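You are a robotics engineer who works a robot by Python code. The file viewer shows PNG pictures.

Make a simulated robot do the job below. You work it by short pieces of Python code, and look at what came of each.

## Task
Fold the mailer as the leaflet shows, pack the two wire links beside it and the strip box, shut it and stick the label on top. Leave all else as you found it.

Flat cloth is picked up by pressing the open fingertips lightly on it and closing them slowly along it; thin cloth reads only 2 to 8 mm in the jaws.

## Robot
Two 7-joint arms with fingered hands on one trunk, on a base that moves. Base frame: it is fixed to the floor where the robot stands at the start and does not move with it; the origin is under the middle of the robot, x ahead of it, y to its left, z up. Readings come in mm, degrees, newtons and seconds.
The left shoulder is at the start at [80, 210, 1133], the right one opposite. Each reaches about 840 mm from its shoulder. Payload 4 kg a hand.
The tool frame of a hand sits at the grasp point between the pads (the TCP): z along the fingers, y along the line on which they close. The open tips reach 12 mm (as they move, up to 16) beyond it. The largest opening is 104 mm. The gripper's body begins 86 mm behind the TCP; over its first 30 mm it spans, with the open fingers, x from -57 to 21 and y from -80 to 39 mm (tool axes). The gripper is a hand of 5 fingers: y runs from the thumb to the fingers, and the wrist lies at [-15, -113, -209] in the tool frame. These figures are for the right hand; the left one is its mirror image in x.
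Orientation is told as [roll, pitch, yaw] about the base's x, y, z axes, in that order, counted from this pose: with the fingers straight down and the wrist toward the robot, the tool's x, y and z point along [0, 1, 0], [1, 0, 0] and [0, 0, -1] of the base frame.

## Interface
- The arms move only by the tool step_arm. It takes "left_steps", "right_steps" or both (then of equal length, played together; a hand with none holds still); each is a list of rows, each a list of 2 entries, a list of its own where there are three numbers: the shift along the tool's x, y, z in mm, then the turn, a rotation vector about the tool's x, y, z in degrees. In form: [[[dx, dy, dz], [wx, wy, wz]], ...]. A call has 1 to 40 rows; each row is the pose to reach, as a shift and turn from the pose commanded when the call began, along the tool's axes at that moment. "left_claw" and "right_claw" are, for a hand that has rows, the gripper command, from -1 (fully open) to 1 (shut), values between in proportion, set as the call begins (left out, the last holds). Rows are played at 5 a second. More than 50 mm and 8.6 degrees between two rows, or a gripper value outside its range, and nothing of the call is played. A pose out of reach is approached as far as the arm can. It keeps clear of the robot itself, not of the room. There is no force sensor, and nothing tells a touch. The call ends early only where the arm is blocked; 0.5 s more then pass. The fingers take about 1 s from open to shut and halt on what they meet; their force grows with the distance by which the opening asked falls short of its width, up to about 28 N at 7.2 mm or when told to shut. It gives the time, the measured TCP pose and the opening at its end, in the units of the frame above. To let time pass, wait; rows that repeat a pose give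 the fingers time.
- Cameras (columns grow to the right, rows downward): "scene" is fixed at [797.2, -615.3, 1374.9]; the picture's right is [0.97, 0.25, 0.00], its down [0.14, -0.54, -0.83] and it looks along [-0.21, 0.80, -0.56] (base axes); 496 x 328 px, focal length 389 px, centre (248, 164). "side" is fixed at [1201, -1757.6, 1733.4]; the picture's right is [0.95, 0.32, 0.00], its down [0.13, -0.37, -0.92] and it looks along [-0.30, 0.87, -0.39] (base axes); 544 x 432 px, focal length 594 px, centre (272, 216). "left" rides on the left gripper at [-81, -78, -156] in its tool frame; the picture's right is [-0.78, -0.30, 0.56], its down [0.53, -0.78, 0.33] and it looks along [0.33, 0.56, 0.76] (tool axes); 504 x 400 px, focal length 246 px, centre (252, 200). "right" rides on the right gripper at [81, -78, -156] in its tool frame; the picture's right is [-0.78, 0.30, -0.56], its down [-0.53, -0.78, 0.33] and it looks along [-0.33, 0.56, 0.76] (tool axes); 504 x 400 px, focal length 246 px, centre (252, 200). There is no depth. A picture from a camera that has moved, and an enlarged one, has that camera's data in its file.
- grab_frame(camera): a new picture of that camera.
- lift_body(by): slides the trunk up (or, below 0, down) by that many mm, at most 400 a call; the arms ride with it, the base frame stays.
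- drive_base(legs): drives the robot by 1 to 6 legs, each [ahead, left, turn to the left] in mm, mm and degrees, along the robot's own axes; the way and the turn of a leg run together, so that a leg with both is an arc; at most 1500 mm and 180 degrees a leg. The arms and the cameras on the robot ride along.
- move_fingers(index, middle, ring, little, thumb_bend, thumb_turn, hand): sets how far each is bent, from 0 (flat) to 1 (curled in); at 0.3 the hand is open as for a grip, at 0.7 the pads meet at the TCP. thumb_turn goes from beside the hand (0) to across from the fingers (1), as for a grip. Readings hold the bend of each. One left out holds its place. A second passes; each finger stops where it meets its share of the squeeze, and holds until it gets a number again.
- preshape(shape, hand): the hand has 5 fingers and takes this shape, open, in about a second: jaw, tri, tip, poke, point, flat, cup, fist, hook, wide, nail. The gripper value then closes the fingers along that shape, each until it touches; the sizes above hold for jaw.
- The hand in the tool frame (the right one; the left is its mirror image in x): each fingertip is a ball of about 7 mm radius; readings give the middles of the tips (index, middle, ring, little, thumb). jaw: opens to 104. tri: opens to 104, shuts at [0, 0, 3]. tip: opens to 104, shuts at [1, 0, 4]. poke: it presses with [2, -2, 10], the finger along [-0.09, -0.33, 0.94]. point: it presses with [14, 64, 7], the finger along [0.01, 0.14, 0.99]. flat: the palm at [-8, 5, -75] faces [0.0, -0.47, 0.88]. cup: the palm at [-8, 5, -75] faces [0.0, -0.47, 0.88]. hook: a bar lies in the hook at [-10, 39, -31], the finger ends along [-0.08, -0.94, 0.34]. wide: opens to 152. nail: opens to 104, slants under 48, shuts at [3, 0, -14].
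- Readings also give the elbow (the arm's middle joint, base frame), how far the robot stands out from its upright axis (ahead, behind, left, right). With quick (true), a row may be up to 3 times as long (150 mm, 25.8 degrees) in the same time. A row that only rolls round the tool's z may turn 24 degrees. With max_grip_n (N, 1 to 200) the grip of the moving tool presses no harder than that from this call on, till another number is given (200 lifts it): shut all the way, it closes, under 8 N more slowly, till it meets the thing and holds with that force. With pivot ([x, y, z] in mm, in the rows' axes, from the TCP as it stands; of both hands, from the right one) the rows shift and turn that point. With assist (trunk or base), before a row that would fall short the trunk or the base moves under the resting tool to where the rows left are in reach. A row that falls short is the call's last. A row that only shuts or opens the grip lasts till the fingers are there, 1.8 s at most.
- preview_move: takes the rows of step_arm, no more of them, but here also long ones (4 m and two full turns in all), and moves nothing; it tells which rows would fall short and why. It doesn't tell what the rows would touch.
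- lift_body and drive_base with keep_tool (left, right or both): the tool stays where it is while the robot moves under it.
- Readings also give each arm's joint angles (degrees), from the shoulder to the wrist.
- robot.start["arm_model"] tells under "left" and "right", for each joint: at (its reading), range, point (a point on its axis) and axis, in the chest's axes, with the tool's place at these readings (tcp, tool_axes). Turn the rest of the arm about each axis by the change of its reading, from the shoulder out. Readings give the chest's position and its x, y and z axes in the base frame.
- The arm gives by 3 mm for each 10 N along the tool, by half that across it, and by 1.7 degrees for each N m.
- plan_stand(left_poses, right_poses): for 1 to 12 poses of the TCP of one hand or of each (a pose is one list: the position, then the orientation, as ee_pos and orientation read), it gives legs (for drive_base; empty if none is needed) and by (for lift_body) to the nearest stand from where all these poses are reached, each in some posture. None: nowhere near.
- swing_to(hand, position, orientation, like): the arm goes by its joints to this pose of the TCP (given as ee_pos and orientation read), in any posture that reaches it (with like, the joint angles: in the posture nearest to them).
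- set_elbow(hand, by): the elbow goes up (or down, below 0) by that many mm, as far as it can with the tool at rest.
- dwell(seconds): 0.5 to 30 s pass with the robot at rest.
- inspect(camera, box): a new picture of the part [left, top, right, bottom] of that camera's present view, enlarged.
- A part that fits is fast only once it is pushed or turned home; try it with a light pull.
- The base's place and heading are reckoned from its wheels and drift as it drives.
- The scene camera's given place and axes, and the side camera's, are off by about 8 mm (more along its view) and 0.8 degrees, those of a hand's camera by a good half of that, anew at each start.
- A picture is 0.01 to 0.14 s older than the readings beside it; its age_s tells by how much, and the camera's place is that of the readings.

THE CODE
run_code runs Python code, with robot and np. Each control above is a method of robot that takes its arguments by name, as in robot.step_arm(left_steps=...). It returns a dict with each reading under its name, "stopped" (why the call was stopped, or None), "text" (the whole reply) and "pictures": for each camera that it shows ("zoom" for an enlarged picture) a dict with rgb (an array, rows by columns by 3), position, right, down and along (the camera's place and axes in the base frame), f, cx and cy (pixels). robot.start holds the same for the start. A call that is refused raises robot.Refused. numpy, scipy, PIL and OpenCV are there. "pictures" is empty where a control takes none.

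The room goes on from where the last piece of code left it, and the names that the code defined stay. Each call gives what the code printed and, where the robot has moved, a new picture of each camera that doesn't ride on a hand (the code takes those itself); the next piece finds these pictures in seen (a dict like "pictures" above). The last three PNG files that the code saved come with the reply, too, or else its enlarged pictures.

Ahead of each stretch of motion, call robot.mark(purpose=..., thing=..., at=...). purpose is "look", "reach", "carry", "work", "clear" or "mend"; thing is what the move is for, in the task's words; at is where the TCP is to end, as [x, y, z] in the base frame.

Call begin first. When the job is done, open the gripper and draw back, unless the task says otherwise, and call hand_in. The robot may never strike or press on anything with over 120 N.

Request:
begin()

```text
The code runs in /workdir/runs/start0.
clock: 0.0
left_ee_pos: [462.6, 212.7, 918.5]
left_orientation: [0.0, 0.1, -0.1]
left_finger_gap: 103.7
left_shape: jaw
left_bend: [0.3, 0.3, 0.3, 0.3, 0.3, 0.97]
left_fingertips: [[-6.3, 57.7, 2.7], [11.0, 58.8, 4.0], [27.8, 59.8, 0.1], [42.9, 57.4, -19.2], [0.0, -58.7, 2.8]]
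left_joint angles: [2.9, 29.2, 1.3, 119.5, 2.1, -111.8, -2.8]
left_elbow: [209.6, 219.6, 862.9]
right_ee_pos: [394.8, -244.6, 901.8]
right_orientation: [0.0, 0.1, -0.1]
right_finger_gap: 104.0
right_shape: jaw
right_bend: [0.3, 0.3, 0.3, 0.3, 0.3, 0.97]
right_fingertips: [[5.3, 57.8, 3.2], [-11.4, 59.3, 4.3], [-27.5, 59.1, 0.4], [-43.7, 56.9, -19.1], [0.0, -58.9, 1.4]]
right_joint angles: [12.5, 18.0, 1.5, 132.0, 8.7, -113.5, -8.0]
right_elbow: [153.9, -223.5, 839.6]
trunk travel left (down, up): [-508.0, 332.0]
robot x, y, heading: [4.0, -2.0, 0.0]
stands out: [539.0, 270.0, 278.0, 307.0]
chest position: [2.1, 0.3, 1133.2]
chest axes: [[1.0, 0.0, -0.0021], [0.0, 1.0, 0.0001], [0.0021, -0.0001, 1.0]]
at 0 s; pictures: scene, side
```

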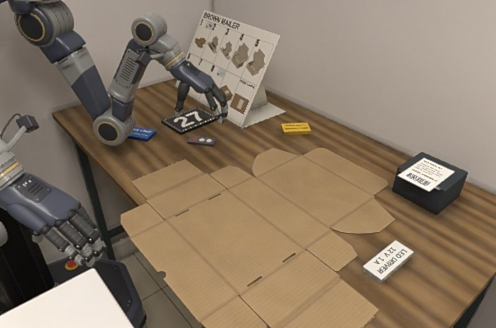

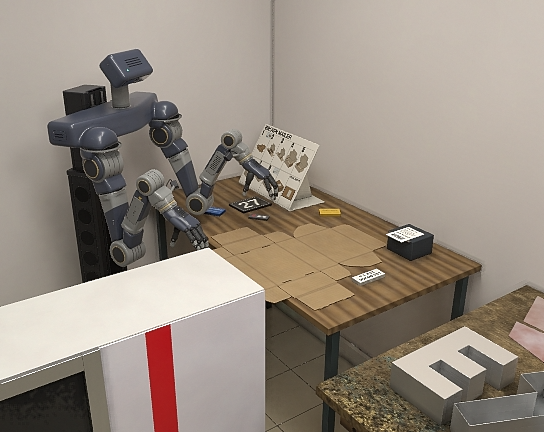

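```python
from PIL import Image
import os
print(os.getcwd())
print(robot.start.keys())
def save(p,name):
    Image.fromarray(p['rgb']).save(name)
r=robot.inspect(camera='scene',box=[180,0,290,130]); print(r['text']); z=r['pictures']['zoom']; print(z['rgb'].shape); save(z,'a.png')
r=robot.inspect(camera='side',box=[240,120,330,215]); save(r['pictures']['zoom'],'b.png')
r=robot.grab_frame(camera='left'); save(r['pictures']['left'],'c.png')
```

```text
/workdir/runs/start0
dict_keys(['stopped', 'text', 'clock', 'left_ee_pos', 'left_orientation', 'left_finger_gap', 'left_shape', 'left_bend', 'left_fingertips', 'left_joint angles', 'left_elbow', 'right_ee_pos', 'right_orientation', 'right_finger_gap', 'right_shape', 'right_bend', 'right_fingertips', 'right_joint angles', 'right_elbow', 'trunk travel left (down, up)', 'robot x, y, heading', 'stands out', 'chest position', 'chest axes', 'pictures', 'arm_model'])
2.52 times; it has an f, cx and cy of its own
(328, 496, 3)
at 0 s; pictures: a.png, b.png, c.png
```

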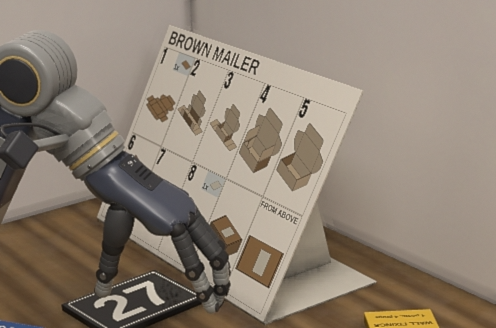

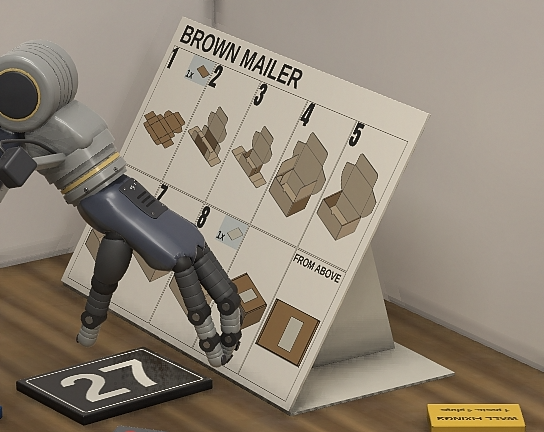

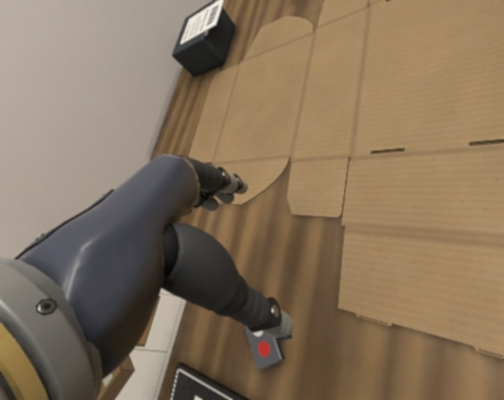

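```python
def zoom(cam,box,name=None,scale=1):
    r=robot.inspect(camera=cam,box=box); z=r['pictures']['zoom']
    if name:
        im=Image.fromarray(z['rgb'])
        if scale!=1: im=im.resize((int(im.width*scale),int(im.height*scale)),Image.LANCZOS)
        im.save(name)
    return z
z=zoom('side',[255,130,315,178],'a.png',2)
z=zoom('scene',[190,15,272,70],'b.png',2)
r=robot.grab_frame(camera='right'); save(r['pictures']['right'],'c.png')
print(robot.start['arm_model'])
```

```text
{'left': {'at': [2.9, 29.25, 1.31, 119.51, 2.07, -111.77, -2.85], 'range': [[-107.0, 107.0], [-66.0, 124.0], [-147.0, 147.0], [2.0, 147.0], [-164.0, 164.0], [-115.0, 115.0], [-172.0, 172.0]], 'point': [[77.5, 210.1, 70.2], [77.7, 210.1, 0.2], [121.7, 212.3, -78.2], [207.2, 216.1, -271.0], [239.6, 219.5, -178.5], [344.6, 228.9, -3.9], [386.9, 228.9, -59.7]], 'axis': [[-0.0021, 0.0001, 1.0], [0.0507, -0.9987, 0.0002], [-0.4897, -0.0247, 0.8715], [0.0706, -0.9974, 0.0114], [-0.515, -0.0462, -0.8559], [0.0396, -0.9988, 0.0301], [-0.6042, 0.0, 0.7968]], 'slides': [False, False, False, False, False, False, False], 'tcp': [458.7, 213.9, -212.8], 'tool_axes': [[0.0, 1.0, -0.0001], [1.0, 0.0, 0.003], [0.003, -0.0001, -1.0]]}, 'right': {'at': [12.52, 17.95, 1.5, 131.98, 8.69, -113.49, -8.0], 'range': [[-107.0, 107.0], [-66.0, 124.0], [-147.0, 147.0], [2.0, 147.0], [-164.0, 164.0], [-115.0, 115.0], [-172.0, 172.0]], 'point': [[77.5, -209.9, 70.3], [77.7, -209.9, 0.3], [104.9, -215.9, -85.3], [150.1, -225.3, -291.1], [179.6, -233.5, -198.0], [278.1, -259.5, -21.2], [320.4, -259.5, -77.0]], 'axis': [[0.0021, -0.0001, -1.0], [-0.2168, -0.9762, -0.0004], [0.3029, -0.0669, -0.9507], [-0.241, -0.9705, -0.0085], [0.4828, -0.1275, 0.8664], [-0.1111, -0.9903, -0.0838], [0.6042, -0.0003, -0.7968]], 'slides':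 [False, False, False, False, False, False, False], 'tcp': [392.2, -244.6, -230.1], 'tool_axes': [[0.0001, 1.0, -0.0003], [1.0, -0.0001, 0.003], [0.003, -0.0003, -1.0]]}}
at 0 s; pictures: a.png, b.png, c.png
```

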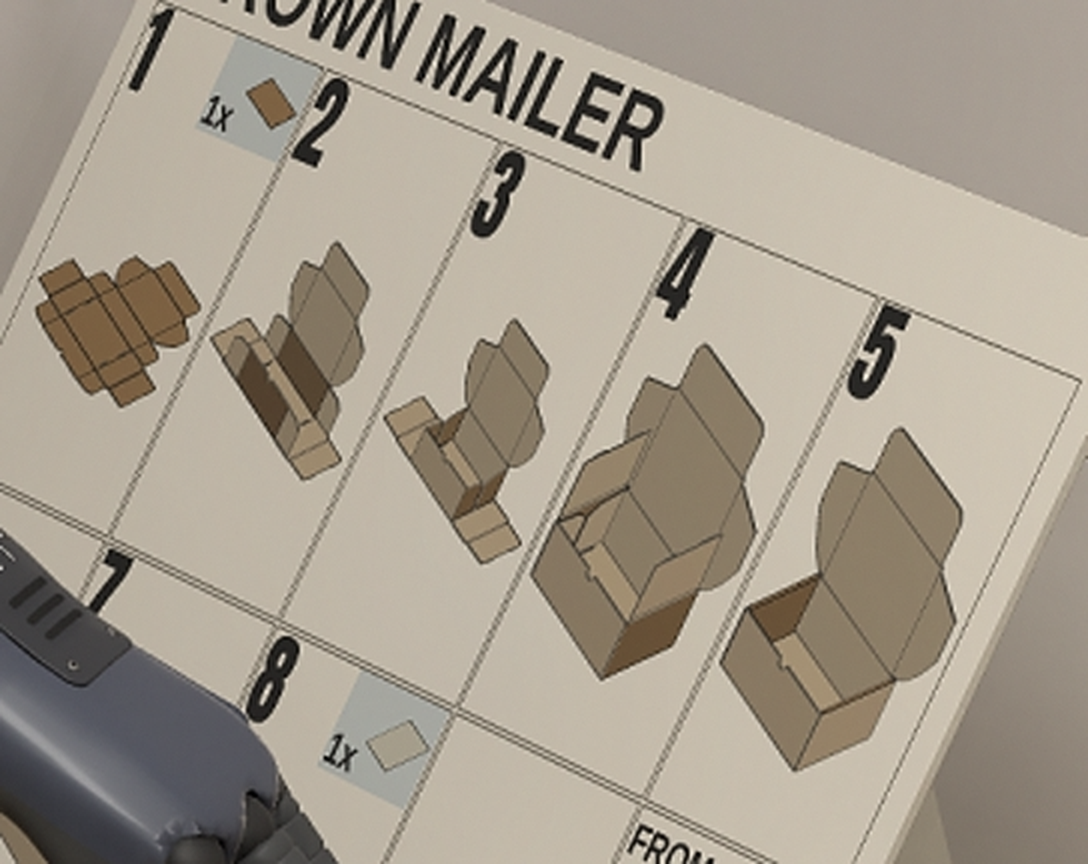

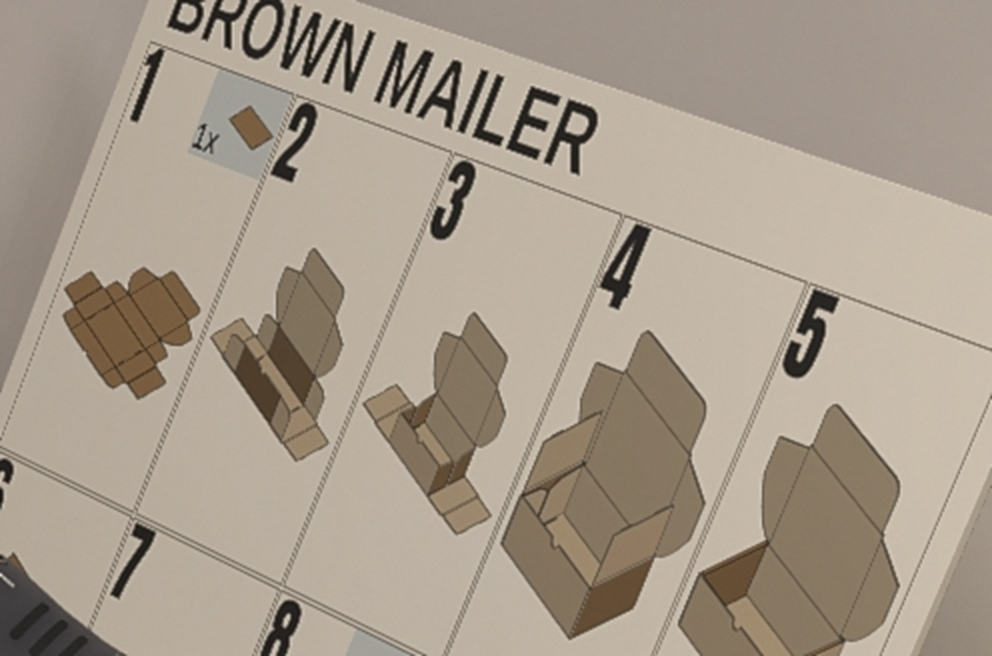

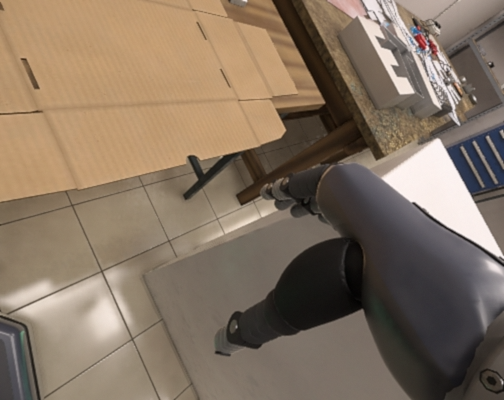

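```python
z=zoom('scene',[110,130,420,328],'a.png',2)
z=zoom('scene',[110,95,330,170],'b.png',2)
z=zoom('side',[190,180,470,330],'c.png',2)
```

```text
at 0 s; pictures: a.png, b.png, c.png
```

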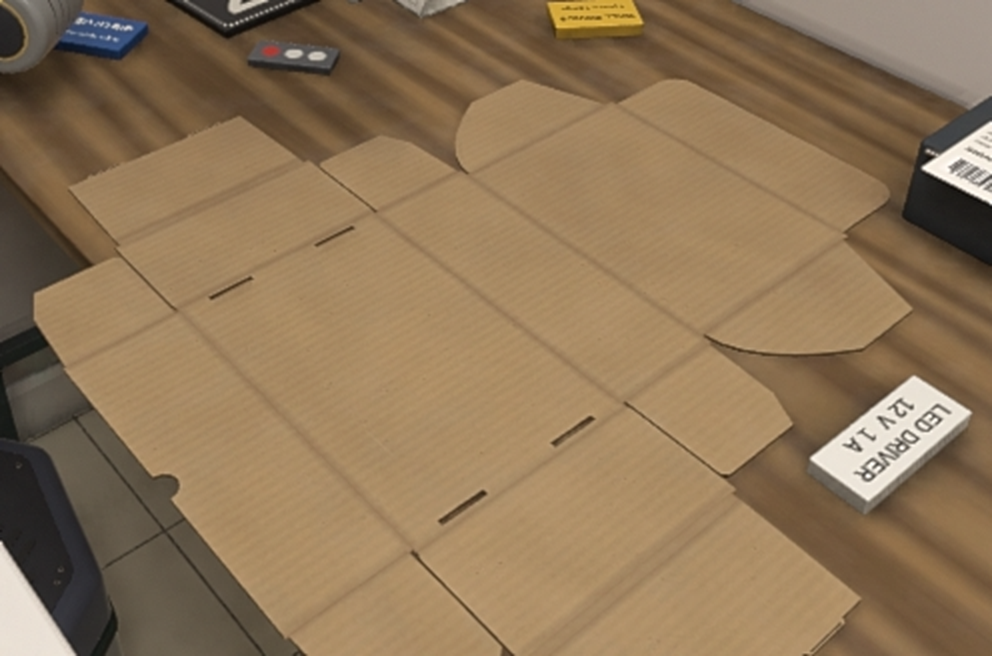

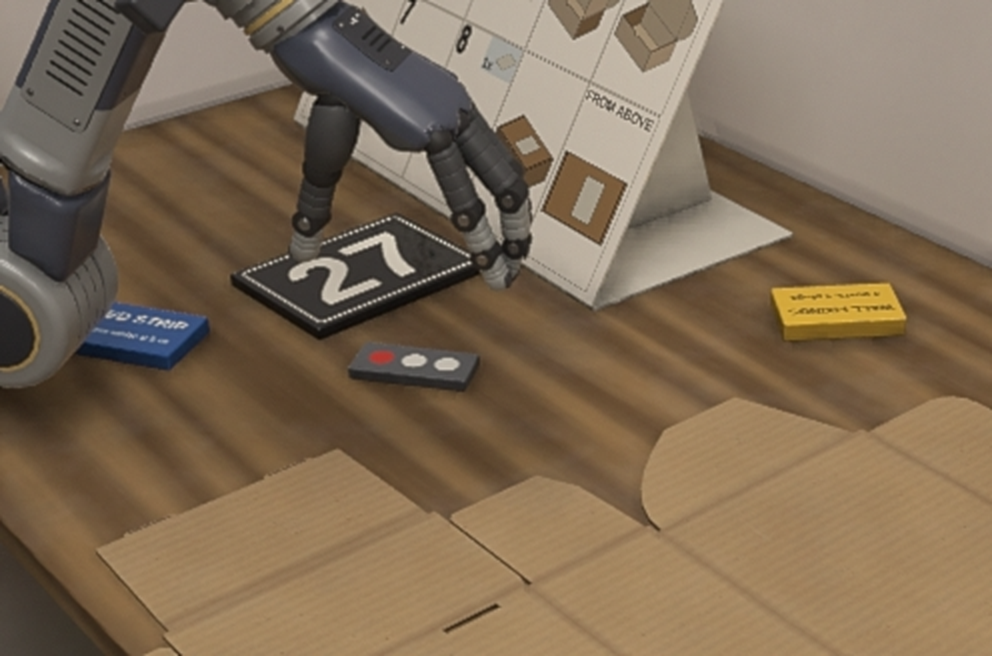

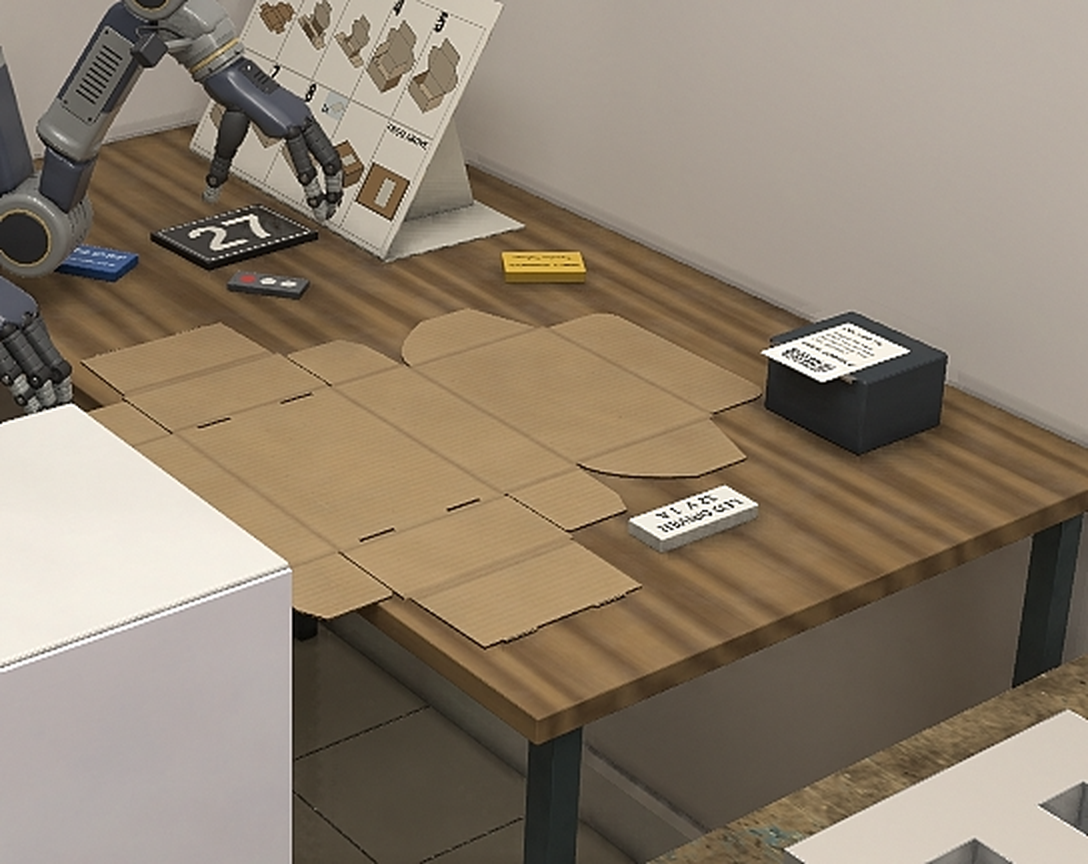

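```python
z=zoom('scene',[40,80,200,190],'a.png',2)
z=zoom('right',[300,0,504,160],'b.png',2)
z=zoom('scene',[340,130,496,328],'c.png',2)
```

```text
at 0 s; pictures: a.png, b.png, c.png
```

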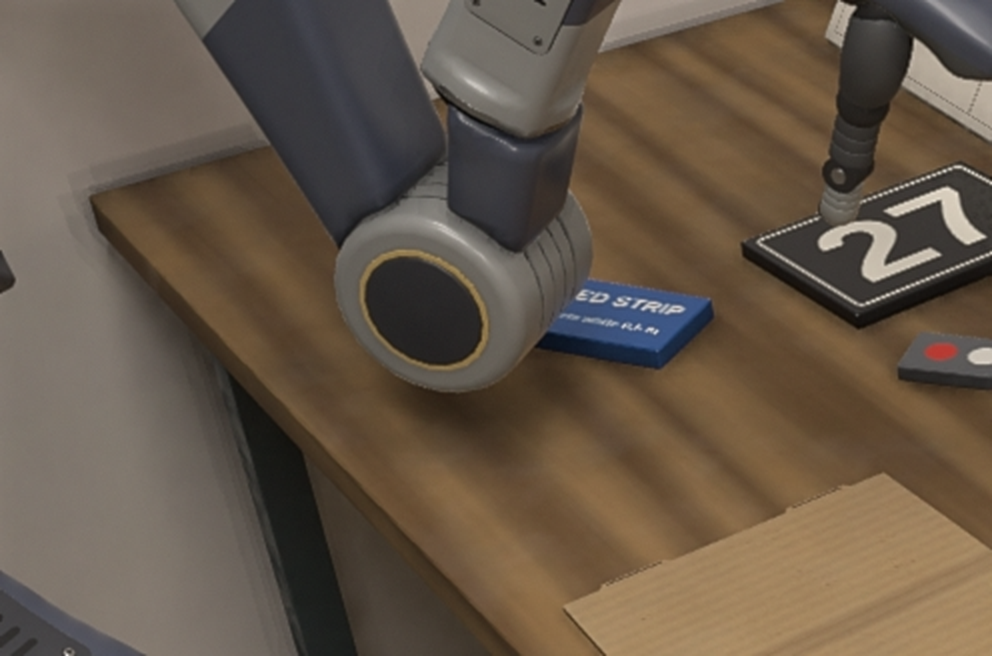

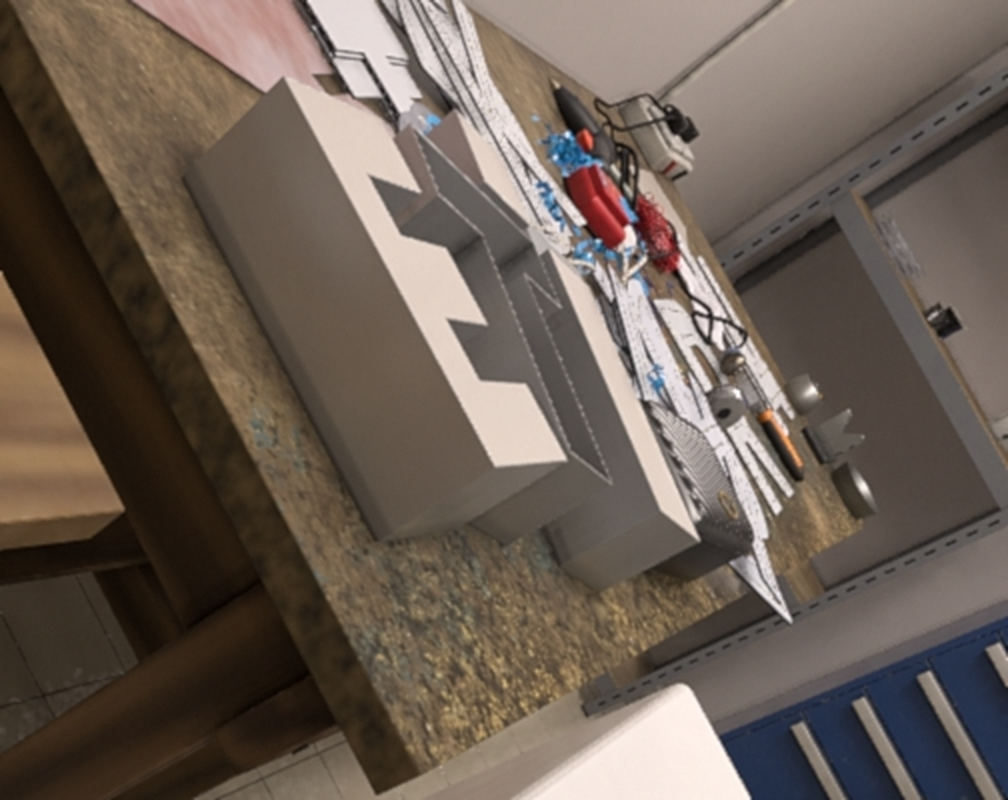

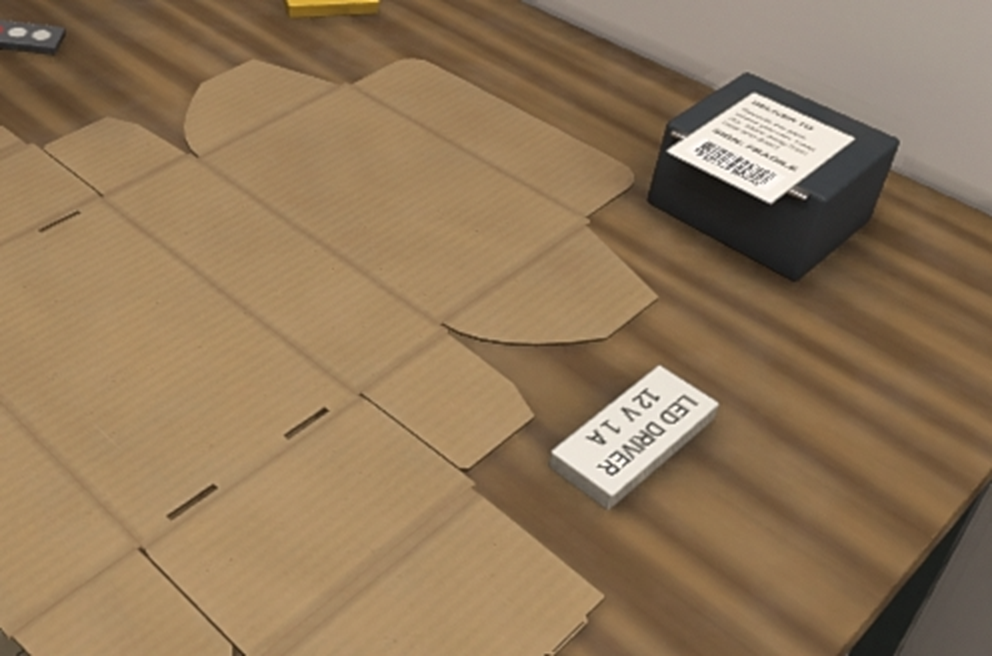

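```python
z=zoom('left',[130,200,380,400],'a.png',2)
z=zoom('side',[320,270,544,432],'b.png',2)
z=zoom('side',[170,170,290,260],'c.png',2)
```

```text
at 0 s; pictures: a.png, b.png, c.png
```

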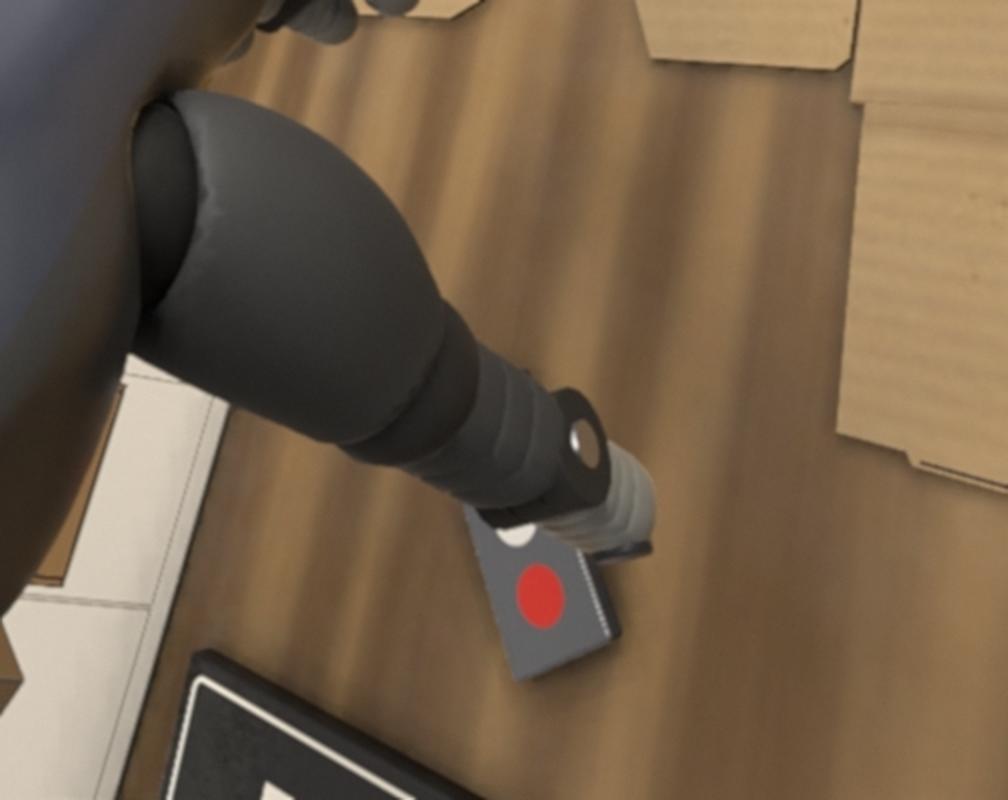

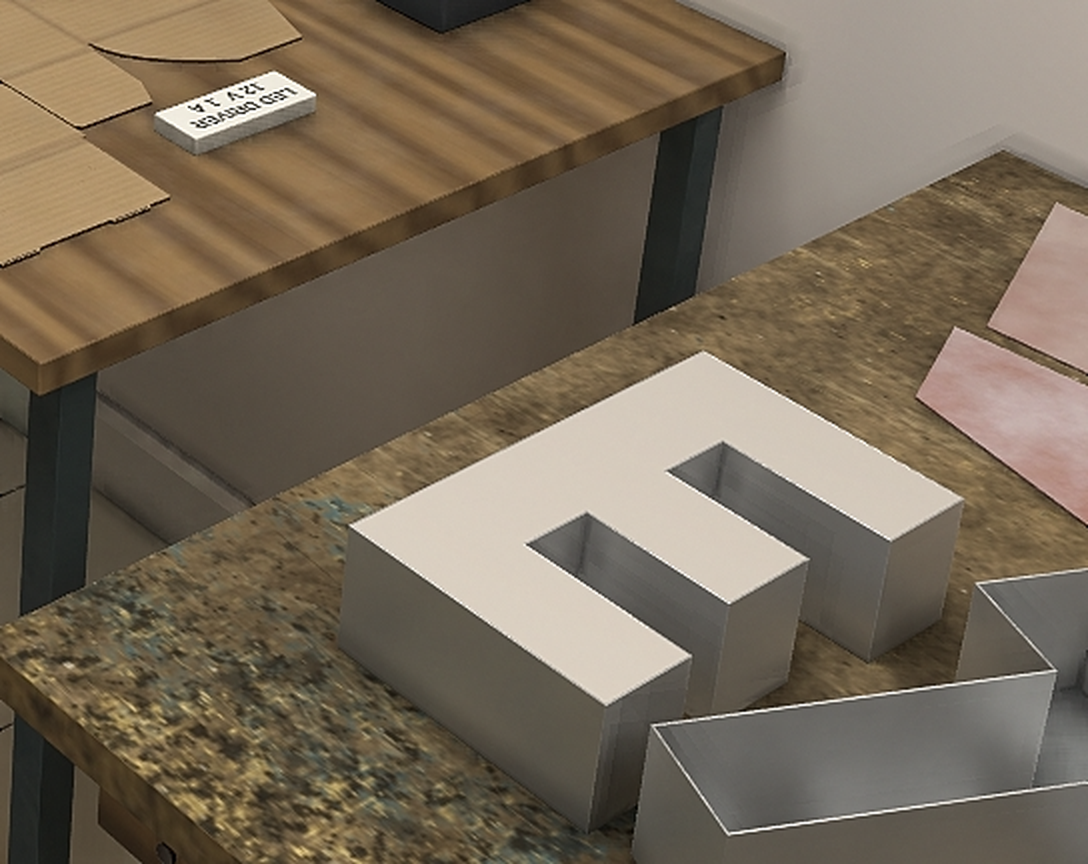

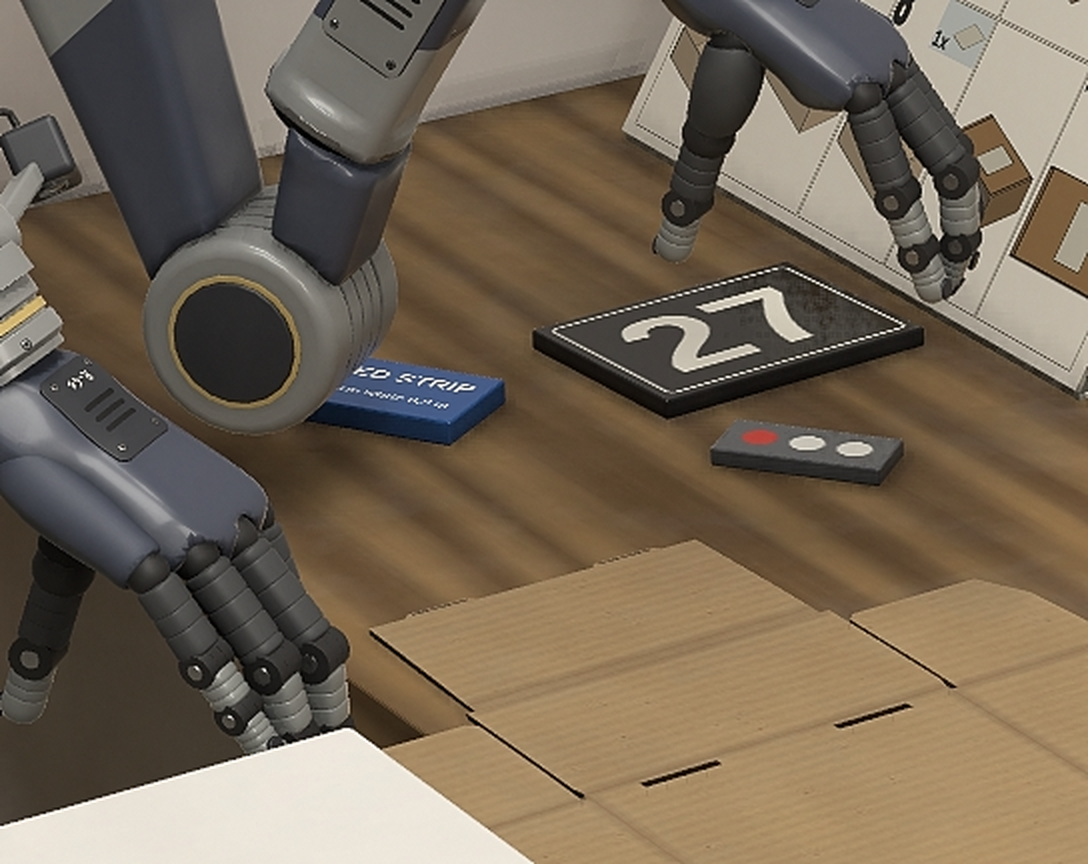

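```python
import cv2
from scipy.spatial.transform import Rotation as Rot
np.set_printoptions(precision=1,suppress=True,linewidth=160)
P0={}
for c in ['scene','side','left','right']:
    P0[c]=robot.grab_frame(camera=c)['pictures'][c]
    p=P0[c]; print(c,{k:(np.round(v,4).tolist() if k!='rgb' else v.shape) for k,v in p.items()})
def ray(p,u,v):
    d=np.array(p['along'])+(u-p['cx'])/p['f']*np.array(p['right'])+(v-p['cy'])/p['f']*np.array(p['down'])
    return np.array(p['position'],float),d/np.linalg.norm(d)
def onz(p,u,v,z):
    o,d=ray(p,u,v); return o+d*(z-o[2])/d[2]
def proj(p,X):
    X=np.array(X,float)-np.array(p['position']); w=X@np.array(p['along'])
    return np.stack([p['cx']+p['f']*(X@np.array(p['right']))/w,p['cy']+p['f']*(X@np.array(p['down']))/w],-1)
def tri(*obs):
    A=np.zeros((3,3));b=np.zeros(3);R=[]
    for p,u,v in obs:
        o,d=ray(p,u,v);M=np.eye(3)-np.outer(d,d);A+=M;b+=M@o;R.append((o,M))
    X=np.linalg.solve(A,b)
    return X,[round(float(np.linalg.norm(M@(X-o))),1) for o,M in R]
z=zoom('scene',[110,130,420,328]); print({k:v for k,v in z.items() if k!='rgb'})
Image.fromarray(P0['left']['rgb']).resize((1260,1000),Image.LANCZOS).save('a.png')
Image.fromarray(P0['right']['rgb']).resize((1260,1000),Image.LANCZOS).save('b.png')
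```

```text
scene {'position': [797.2, -615.3, 1374.9], 'right': [0.9686, 0.2487, 0.0], 'down': [0.1392, -0.5421, -0.8287], 'along': [-0.2061, 0.8026, -0.5597], 'f': 389.1, 'cx': 248.0, 'cy': 164.0, 'age_s': 0.026, 'rgb': (328, 496, 3)}
side {'position': [1201.0, -1757.6, 1733.4], 'right': [0.9457, 0.3249, 0.0], 'down': [0.1258, -0.3663, -0.922], 'along': [-0.2996, 0.8719, -0.3873], 'f': 593.5, 'cx': 272.0, 'cy': 216.0, 'age_s': 0.042, 'rgb': (432, 544, 3)}
left {'position': [383.7, 132.0, 1076.5], 'right': [-0.2948, -0.7763, -0.5572], 'down': [-0.7768, 0.5343, -0.3335], 'along': [0.5566, 0.3345, -0.7605], 'f': 245.5, 'cx': 252.0, 'cy': 200.0, 'age_s': 0.028, 'rgb': (400, 504, 3)}
right {'position': [316.9, -164.5, 1057.9], 'right': [0.2973, -0.7762, 0.556], 'down': [-0.7773, -0.5349, -0.3312], 'along': [0.5545, -0.3338, -0.7623], 'f': 245.5, 'cx': 252.0, 'cy': 200.0, 'age_s': 0.039, 'rgb': (400, 504, 3)}
{'position': array([ 797.2, -615.3, 1374.9]), 'right': array([1. , 0.2, 0. ]), 'down': array([ 0.1, -0.5, -0.8]), 'along': array([-0.2,  0.8, -0.6]), 'f': 622.6, 'cx': 220.8, 'cy': 65.6, 'age_s': 0.026}
at 0 s; pictures: a.png, b.png
```

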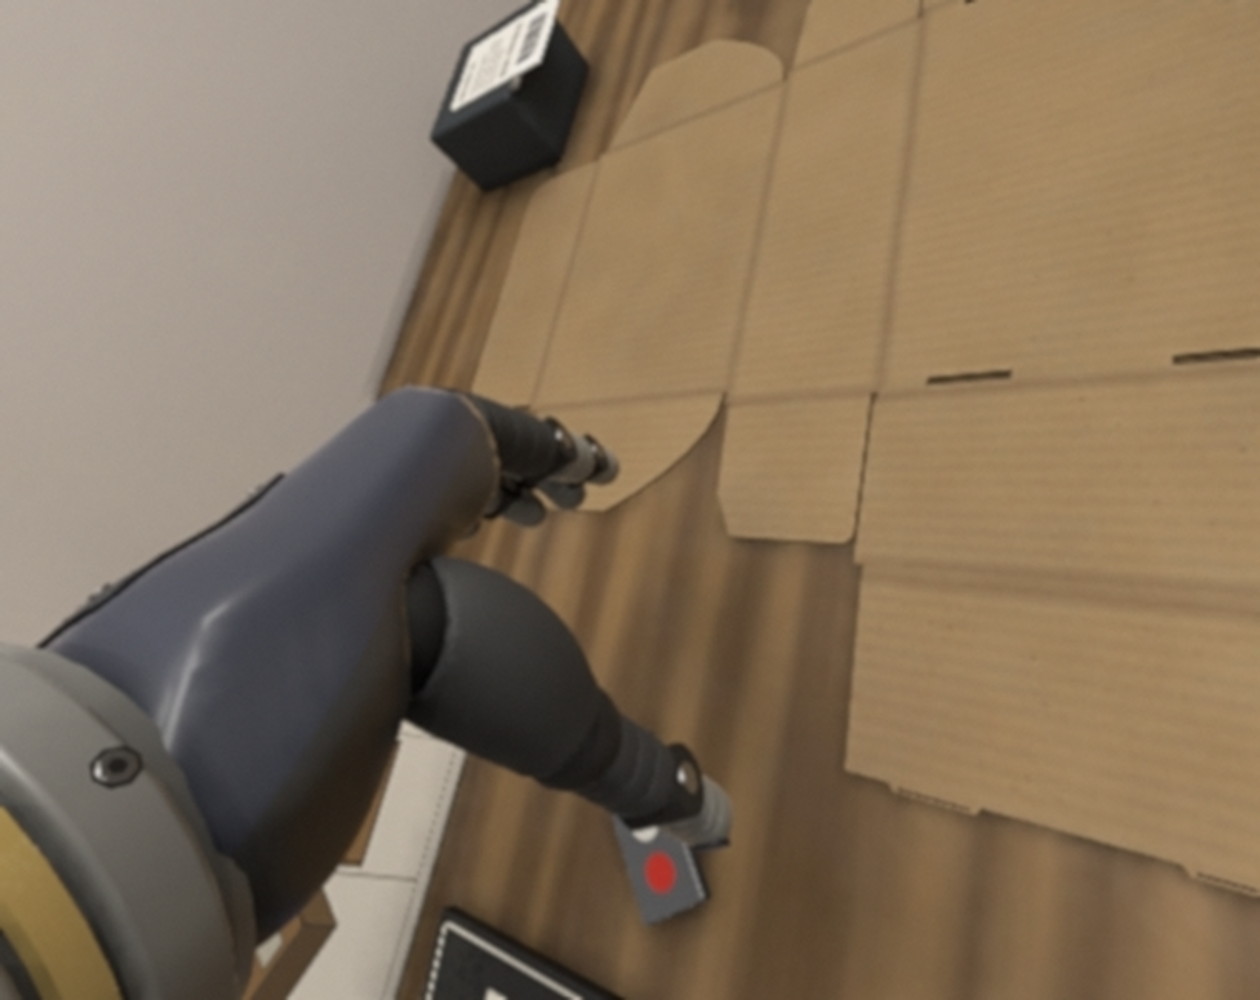

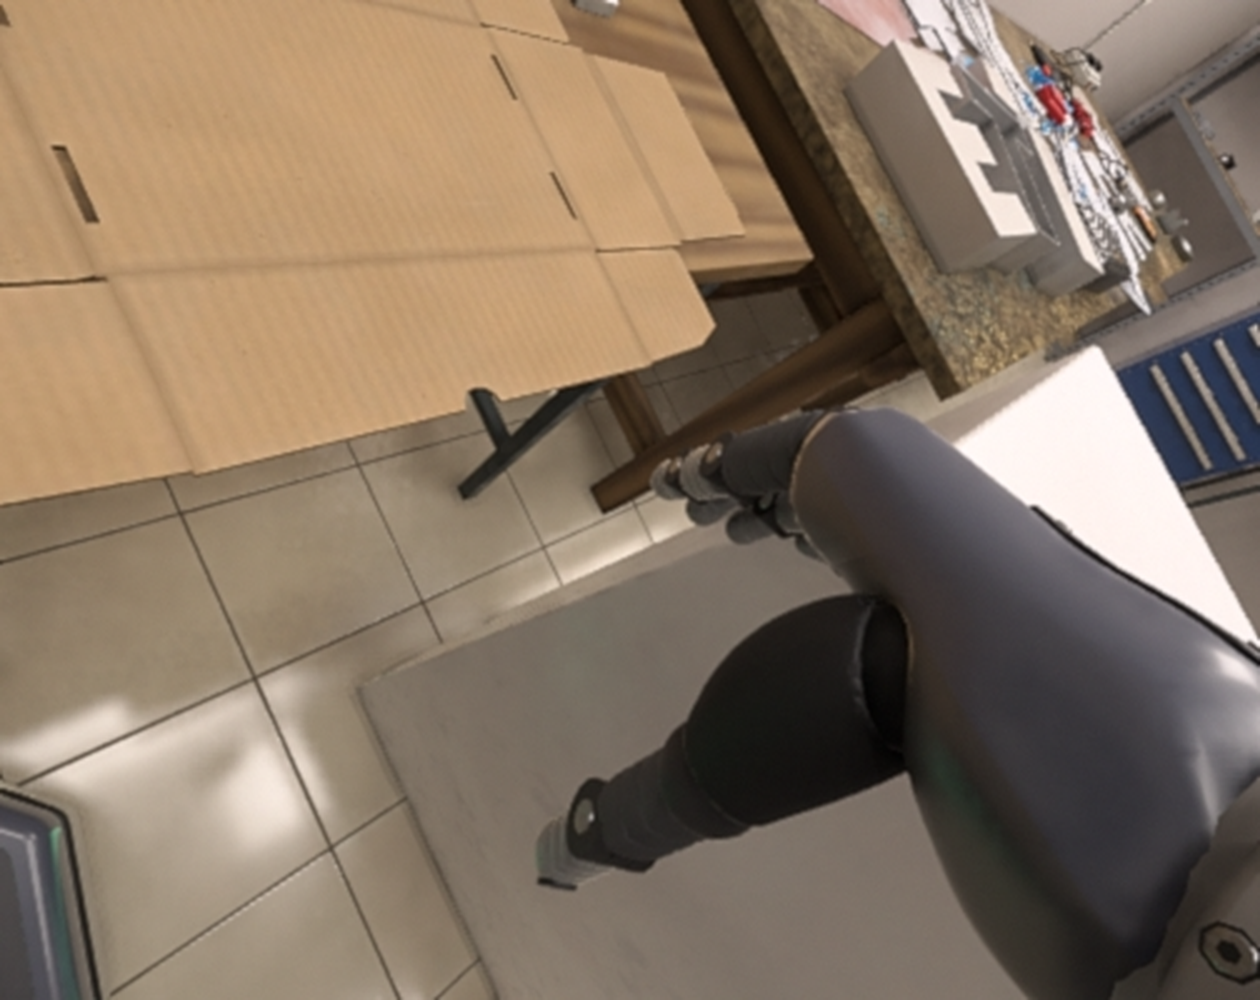

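```python
def scaled(p,s):
    q=dict(p); q['f']=p['f']*s; q['cx']=p['cx']*s; q['cy']=p['cy']*s; return q
Sc=scaled(zoom('scene',[110,130,420,328]),2); Sd=scaled(zoom('side',[190,180,470,330]),2)
Lc=scaled(P0['left'],2.5); Rc=scaled(P0['right'],2.5)
F={'LB_b':[(Sc,353,228),(Sd,312,395),(Lc,928,381)],
'LB_f':[(Sc,316,245),(Sd,281,403),(Lc,1011,374)],
'LF_b':[(Sc,252,279),(Sd,230,419),(Lc,1173,359),(Rc,58,146)],
'LF_f':[(Sc,210,297),(Sd,198,427),(Rc,93,221)],
'RB_b':[(Sc,593,418),(Sd,479,500),(Rc,495,56)],
'RB_f':[(Sc,553,444),(Sd,448,509),(Rc,515,98)],
'RF_b':[(Sc,486,492),(Sd,395,530),(Rc,554,172)],
'RF_f':[(Sc,440,521),(Sd,360,540),(Rc,575,217)]}
for k,o in F.items():
    print(k,*tri(*o), [onz(p,u,v,755)[:2] for p,u,v in o])
```

```text
LB_b [552.8  88.5 790. ] [6.8, 8.1, 1.6] [array([534.8, 122.4]), array([532.2, 168.8]), array([571.4,  83.4])]
LB_f [532.3  60.9 791. ] [6.3, 7.6, 1.8] [array([513.2,  94.9]), array([509.6, 142. ]), array([548.8,  52.4])]
LF_b [499.7  13.6 788.8] [5.2, 8.9, 2.1, 5.0] [array([479.7,  44.5]), array([475.3,  93.1]), array([513.3,   2.2]), array([518.7,  29.6])]
LF_f [479.3 -17.6 792.8] [3.3, 9.2, 6.1] [array([457. ,  17.7]), array([452.7,  67.1]), array([495.5,  -2.2])]
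RB_b [757.8 -67.1 793.1] [4.2, 8.1, 6.2] [array([750.7, -30.6]), array([744.2,  12.6]), array([810.7, -59.4])]
RB_f [737.2 -93.4 793.3] [4.0, 9.0, 6.6] [array([729. , -59.3]), array([722.6, -12.5]), array([786.9, -89. ])]
RF_b [ 705.  -140.1  792.7] [3.3, 8.3, 7.2] [array([ 695.5, -108.1]), array([689.5, -64.3]), array([ 749. , -142.2])]
RF_f [ 683.2 -167.   793. ] [2.4, 8.4, 7.7] [array([ 673.3, -136.6]), array([666.2, -91.1]), array([ 724. , -172.6])]
at 0 s; pictures: 022_zoom.png, 023_zoom.png
```

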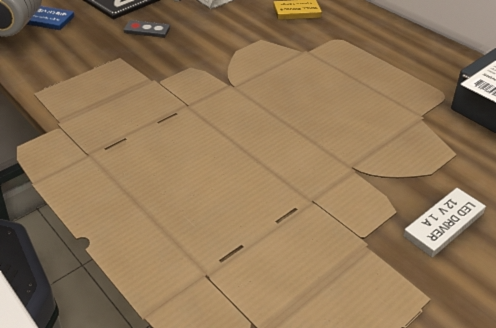

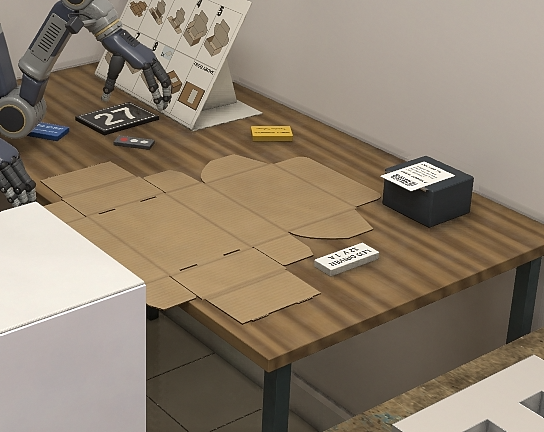

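```python
def ortho(p,z,x0,x1,y0,y1,s=1.0,T=None,grid=50):
    # picture: up = +a (first coordinate), left = +b ; T maps (a,b)->base xy
    A,B=np.meshgrid(np.arange(x1,x0,-1/s),np.arange(y1,y0,-1/s),indexing='ij')
    XY=np.stack([A,B],-1)
    if T is not None: XY=XY@T[0].T+T[1]
    X=np.concatenate([XY,np.full(A.shape+(1,),z)],-1)
    uv=proj(p,X).astype(np.float32)-0.5
    im=cv2.remap(np.ascontiguousarray(p['rgb']),uv[...,0],uv[...,1],cv2.INTER_CUBIC)
    if grid:
        ov=im.copy()
        for a in range(int(np.ceil(x0/grid))*grid,int(x1),grid):
            r=int(round((x1-a)*s)); cv2.line(ov,(0,r),(im.shape[1],r),(0,255,255),1)
        for b in range(int(np.ceil(y0/grid))*grid,int(y1),grid):
            c=int(round((y1-b)*s)); cv2.line(ov,(c,0),(c,im.shape[0]),(0,255,255),1)
        im=cv2.addWeighted(im,0.75,ov,0.25,0)
        for a in range(int(np.ceil(x0/grid))*grid,int(x1),grid):
            cv2.putText(im,str(a),(2,int((x1-a)*s)-2),0,0.4,(255,255,0),1)
        for b in range(int(np.ceil(y0/grid))*grid,int(y1),grid):
            cv2.putText(im,str(b),(int((y1-b)*s)+2,12),0,0.4,(255,255,0),1)
    return im
Image.fromarray(ortho(P0['scene'],791,-300,1400,-700,1100,0.6,grid=100)).save('a.png')
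Image.fromarray(ortho(P0['side'],791,-300,1600,-1000,1100,0.55,grid=100)).save('b.png')
Image.fromarray(P0['side']['rgb']).resize((1360,1080),Image.LANCZOS).save('c.png')
```

```text
at 0 s; pictures: a.png, b.png, c.png
```

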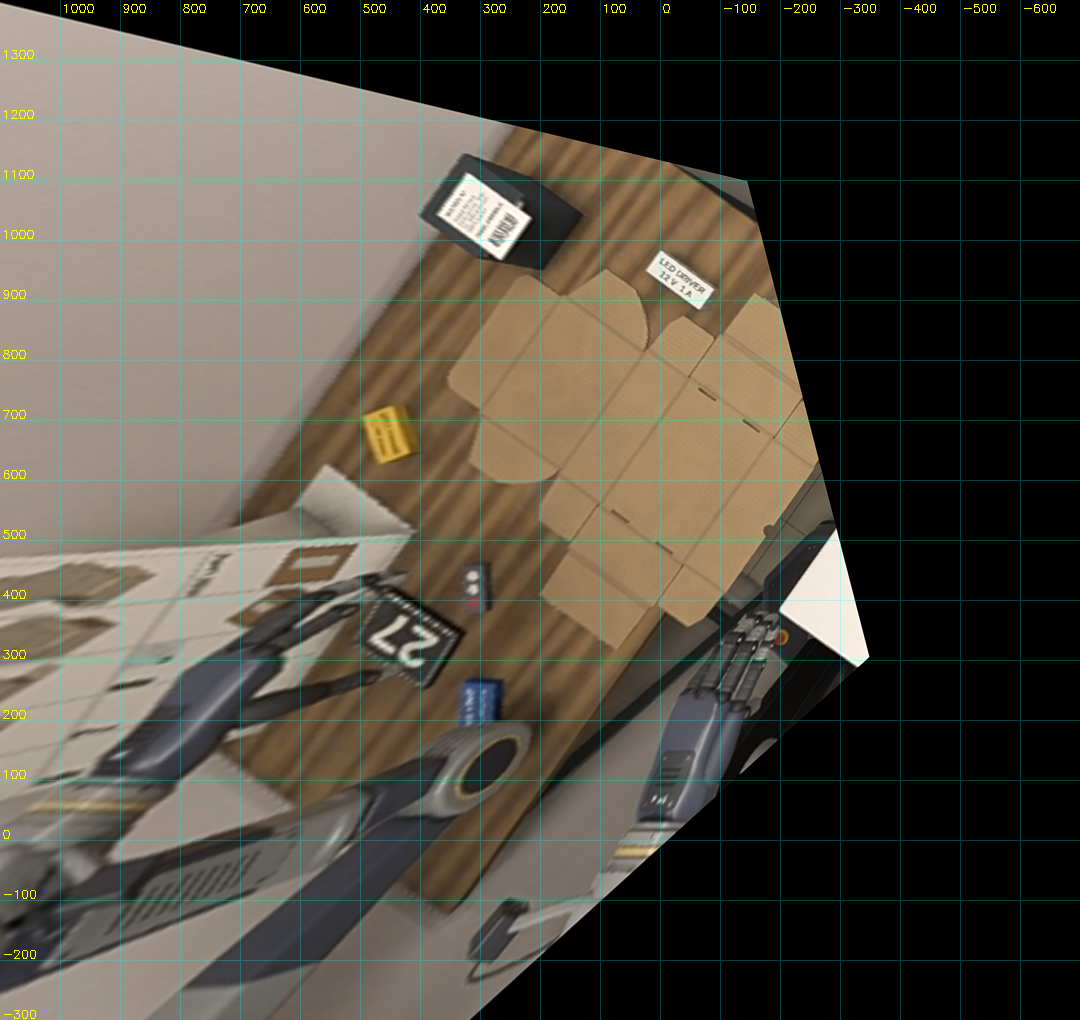

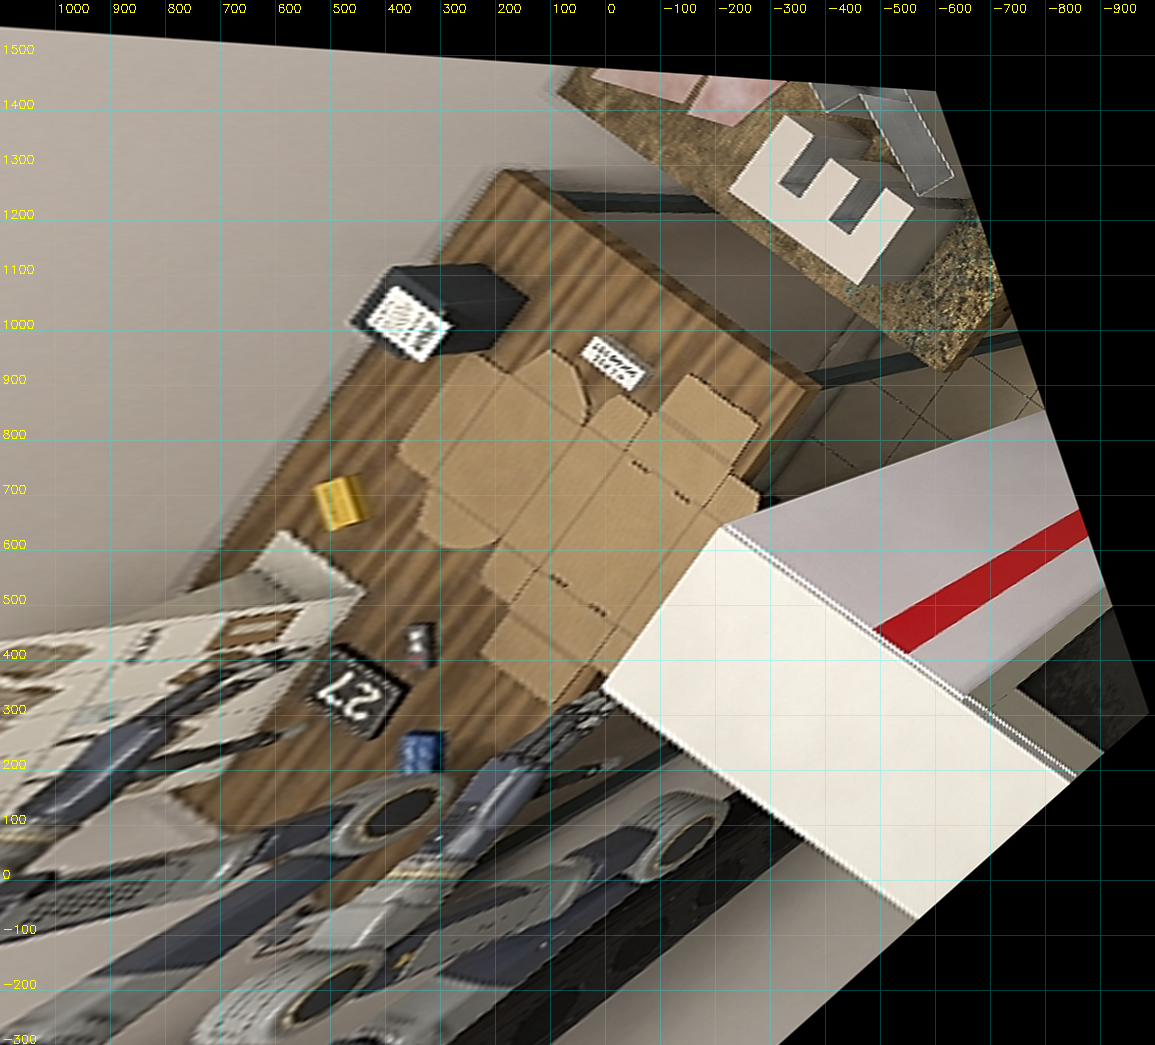

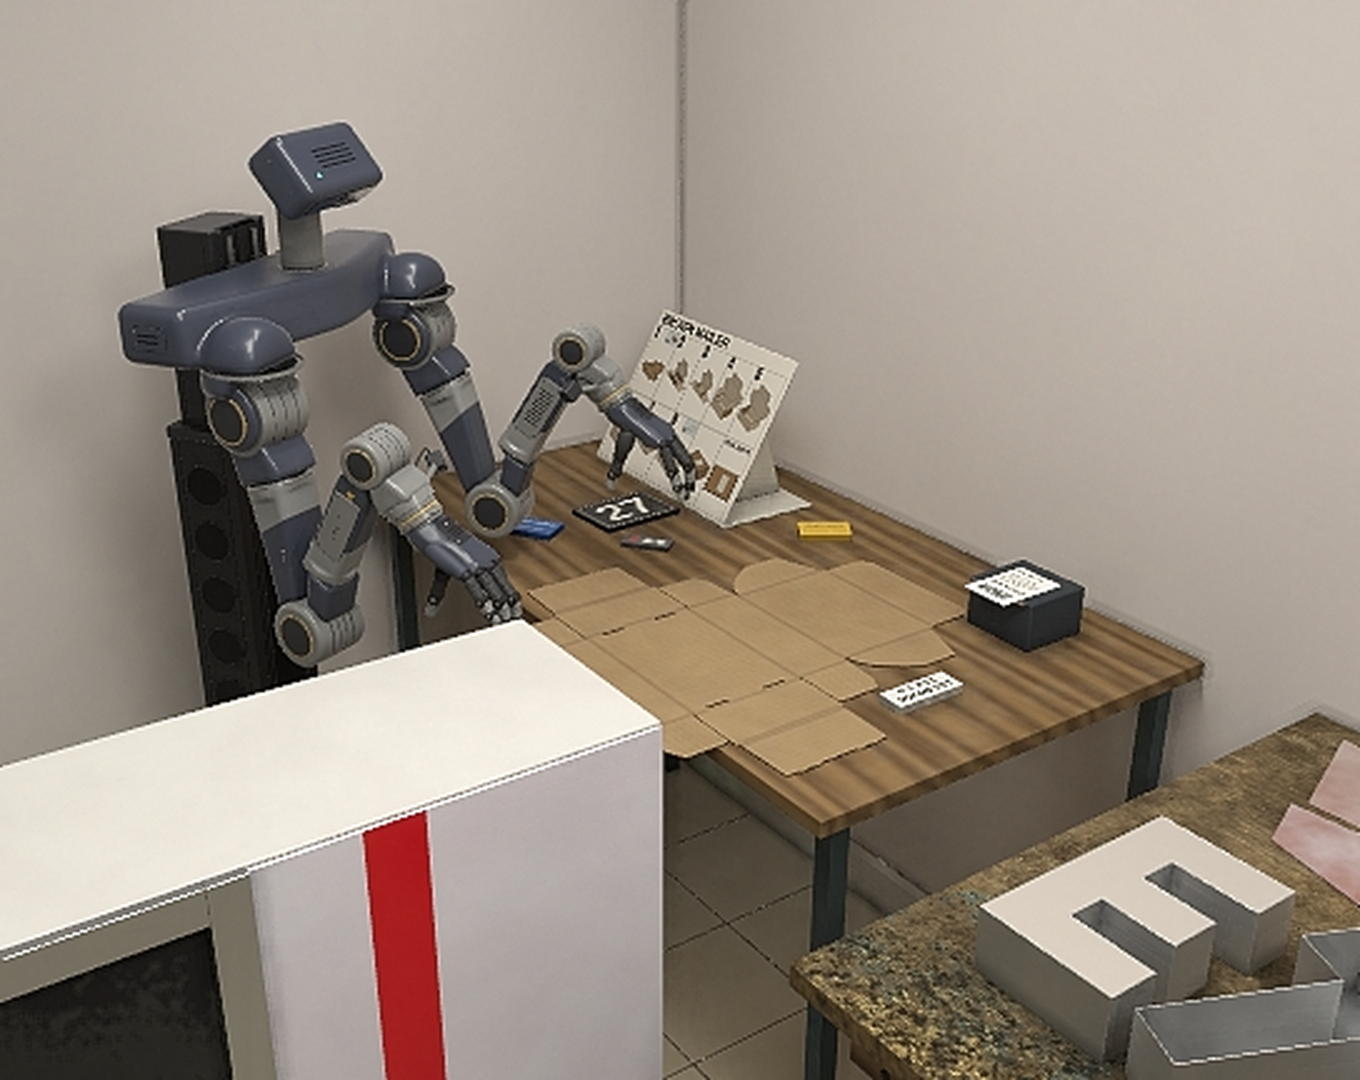

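```python
Sd0=scaled(P0['side'],2.5)
z1=scaled(zoom('scene',[0,200,200,328],'a.png',2),2)
z2=scaled(zoom('side',[60,200,320,400],'b.png',2),2)
z3=scaled(zoom('right',[0,100,504,400],'c.png',2),2)
X,e=tri((P0['scene'],93,267),(Sd0,522,619));print(X,e)
print(onz(Sd0,661,724,X[2]), onz(Sd0,0,767,X[2]), onz(Sd0,0,958,X[2]))
print(tri((Sd0,661,724),(Rc,1098,346)))
print(onz(Rc,360,686,0), onz(Rc,465,495,0),onz(Rc,0,785,250),onz(Rc,65,815,250))
```

```text
[ 509.6 -323.7  968.9] [1.4, 1.4]
[ 749.7 -504.4  968.9] [ 168.2 -792.5  968.9] [  376.8 -1025.3   968.9]
(array([ 738.7, -496. ,  954.8]), [9.9, 9.9])
[ 496.7 -312.1    0. ] [ 876.5 -305.     0. ] [256.2 -47.9 250. ] [ 250.8 -105.1  250. ]
at 0 s; pictures: a.png, b.png, c.png
```

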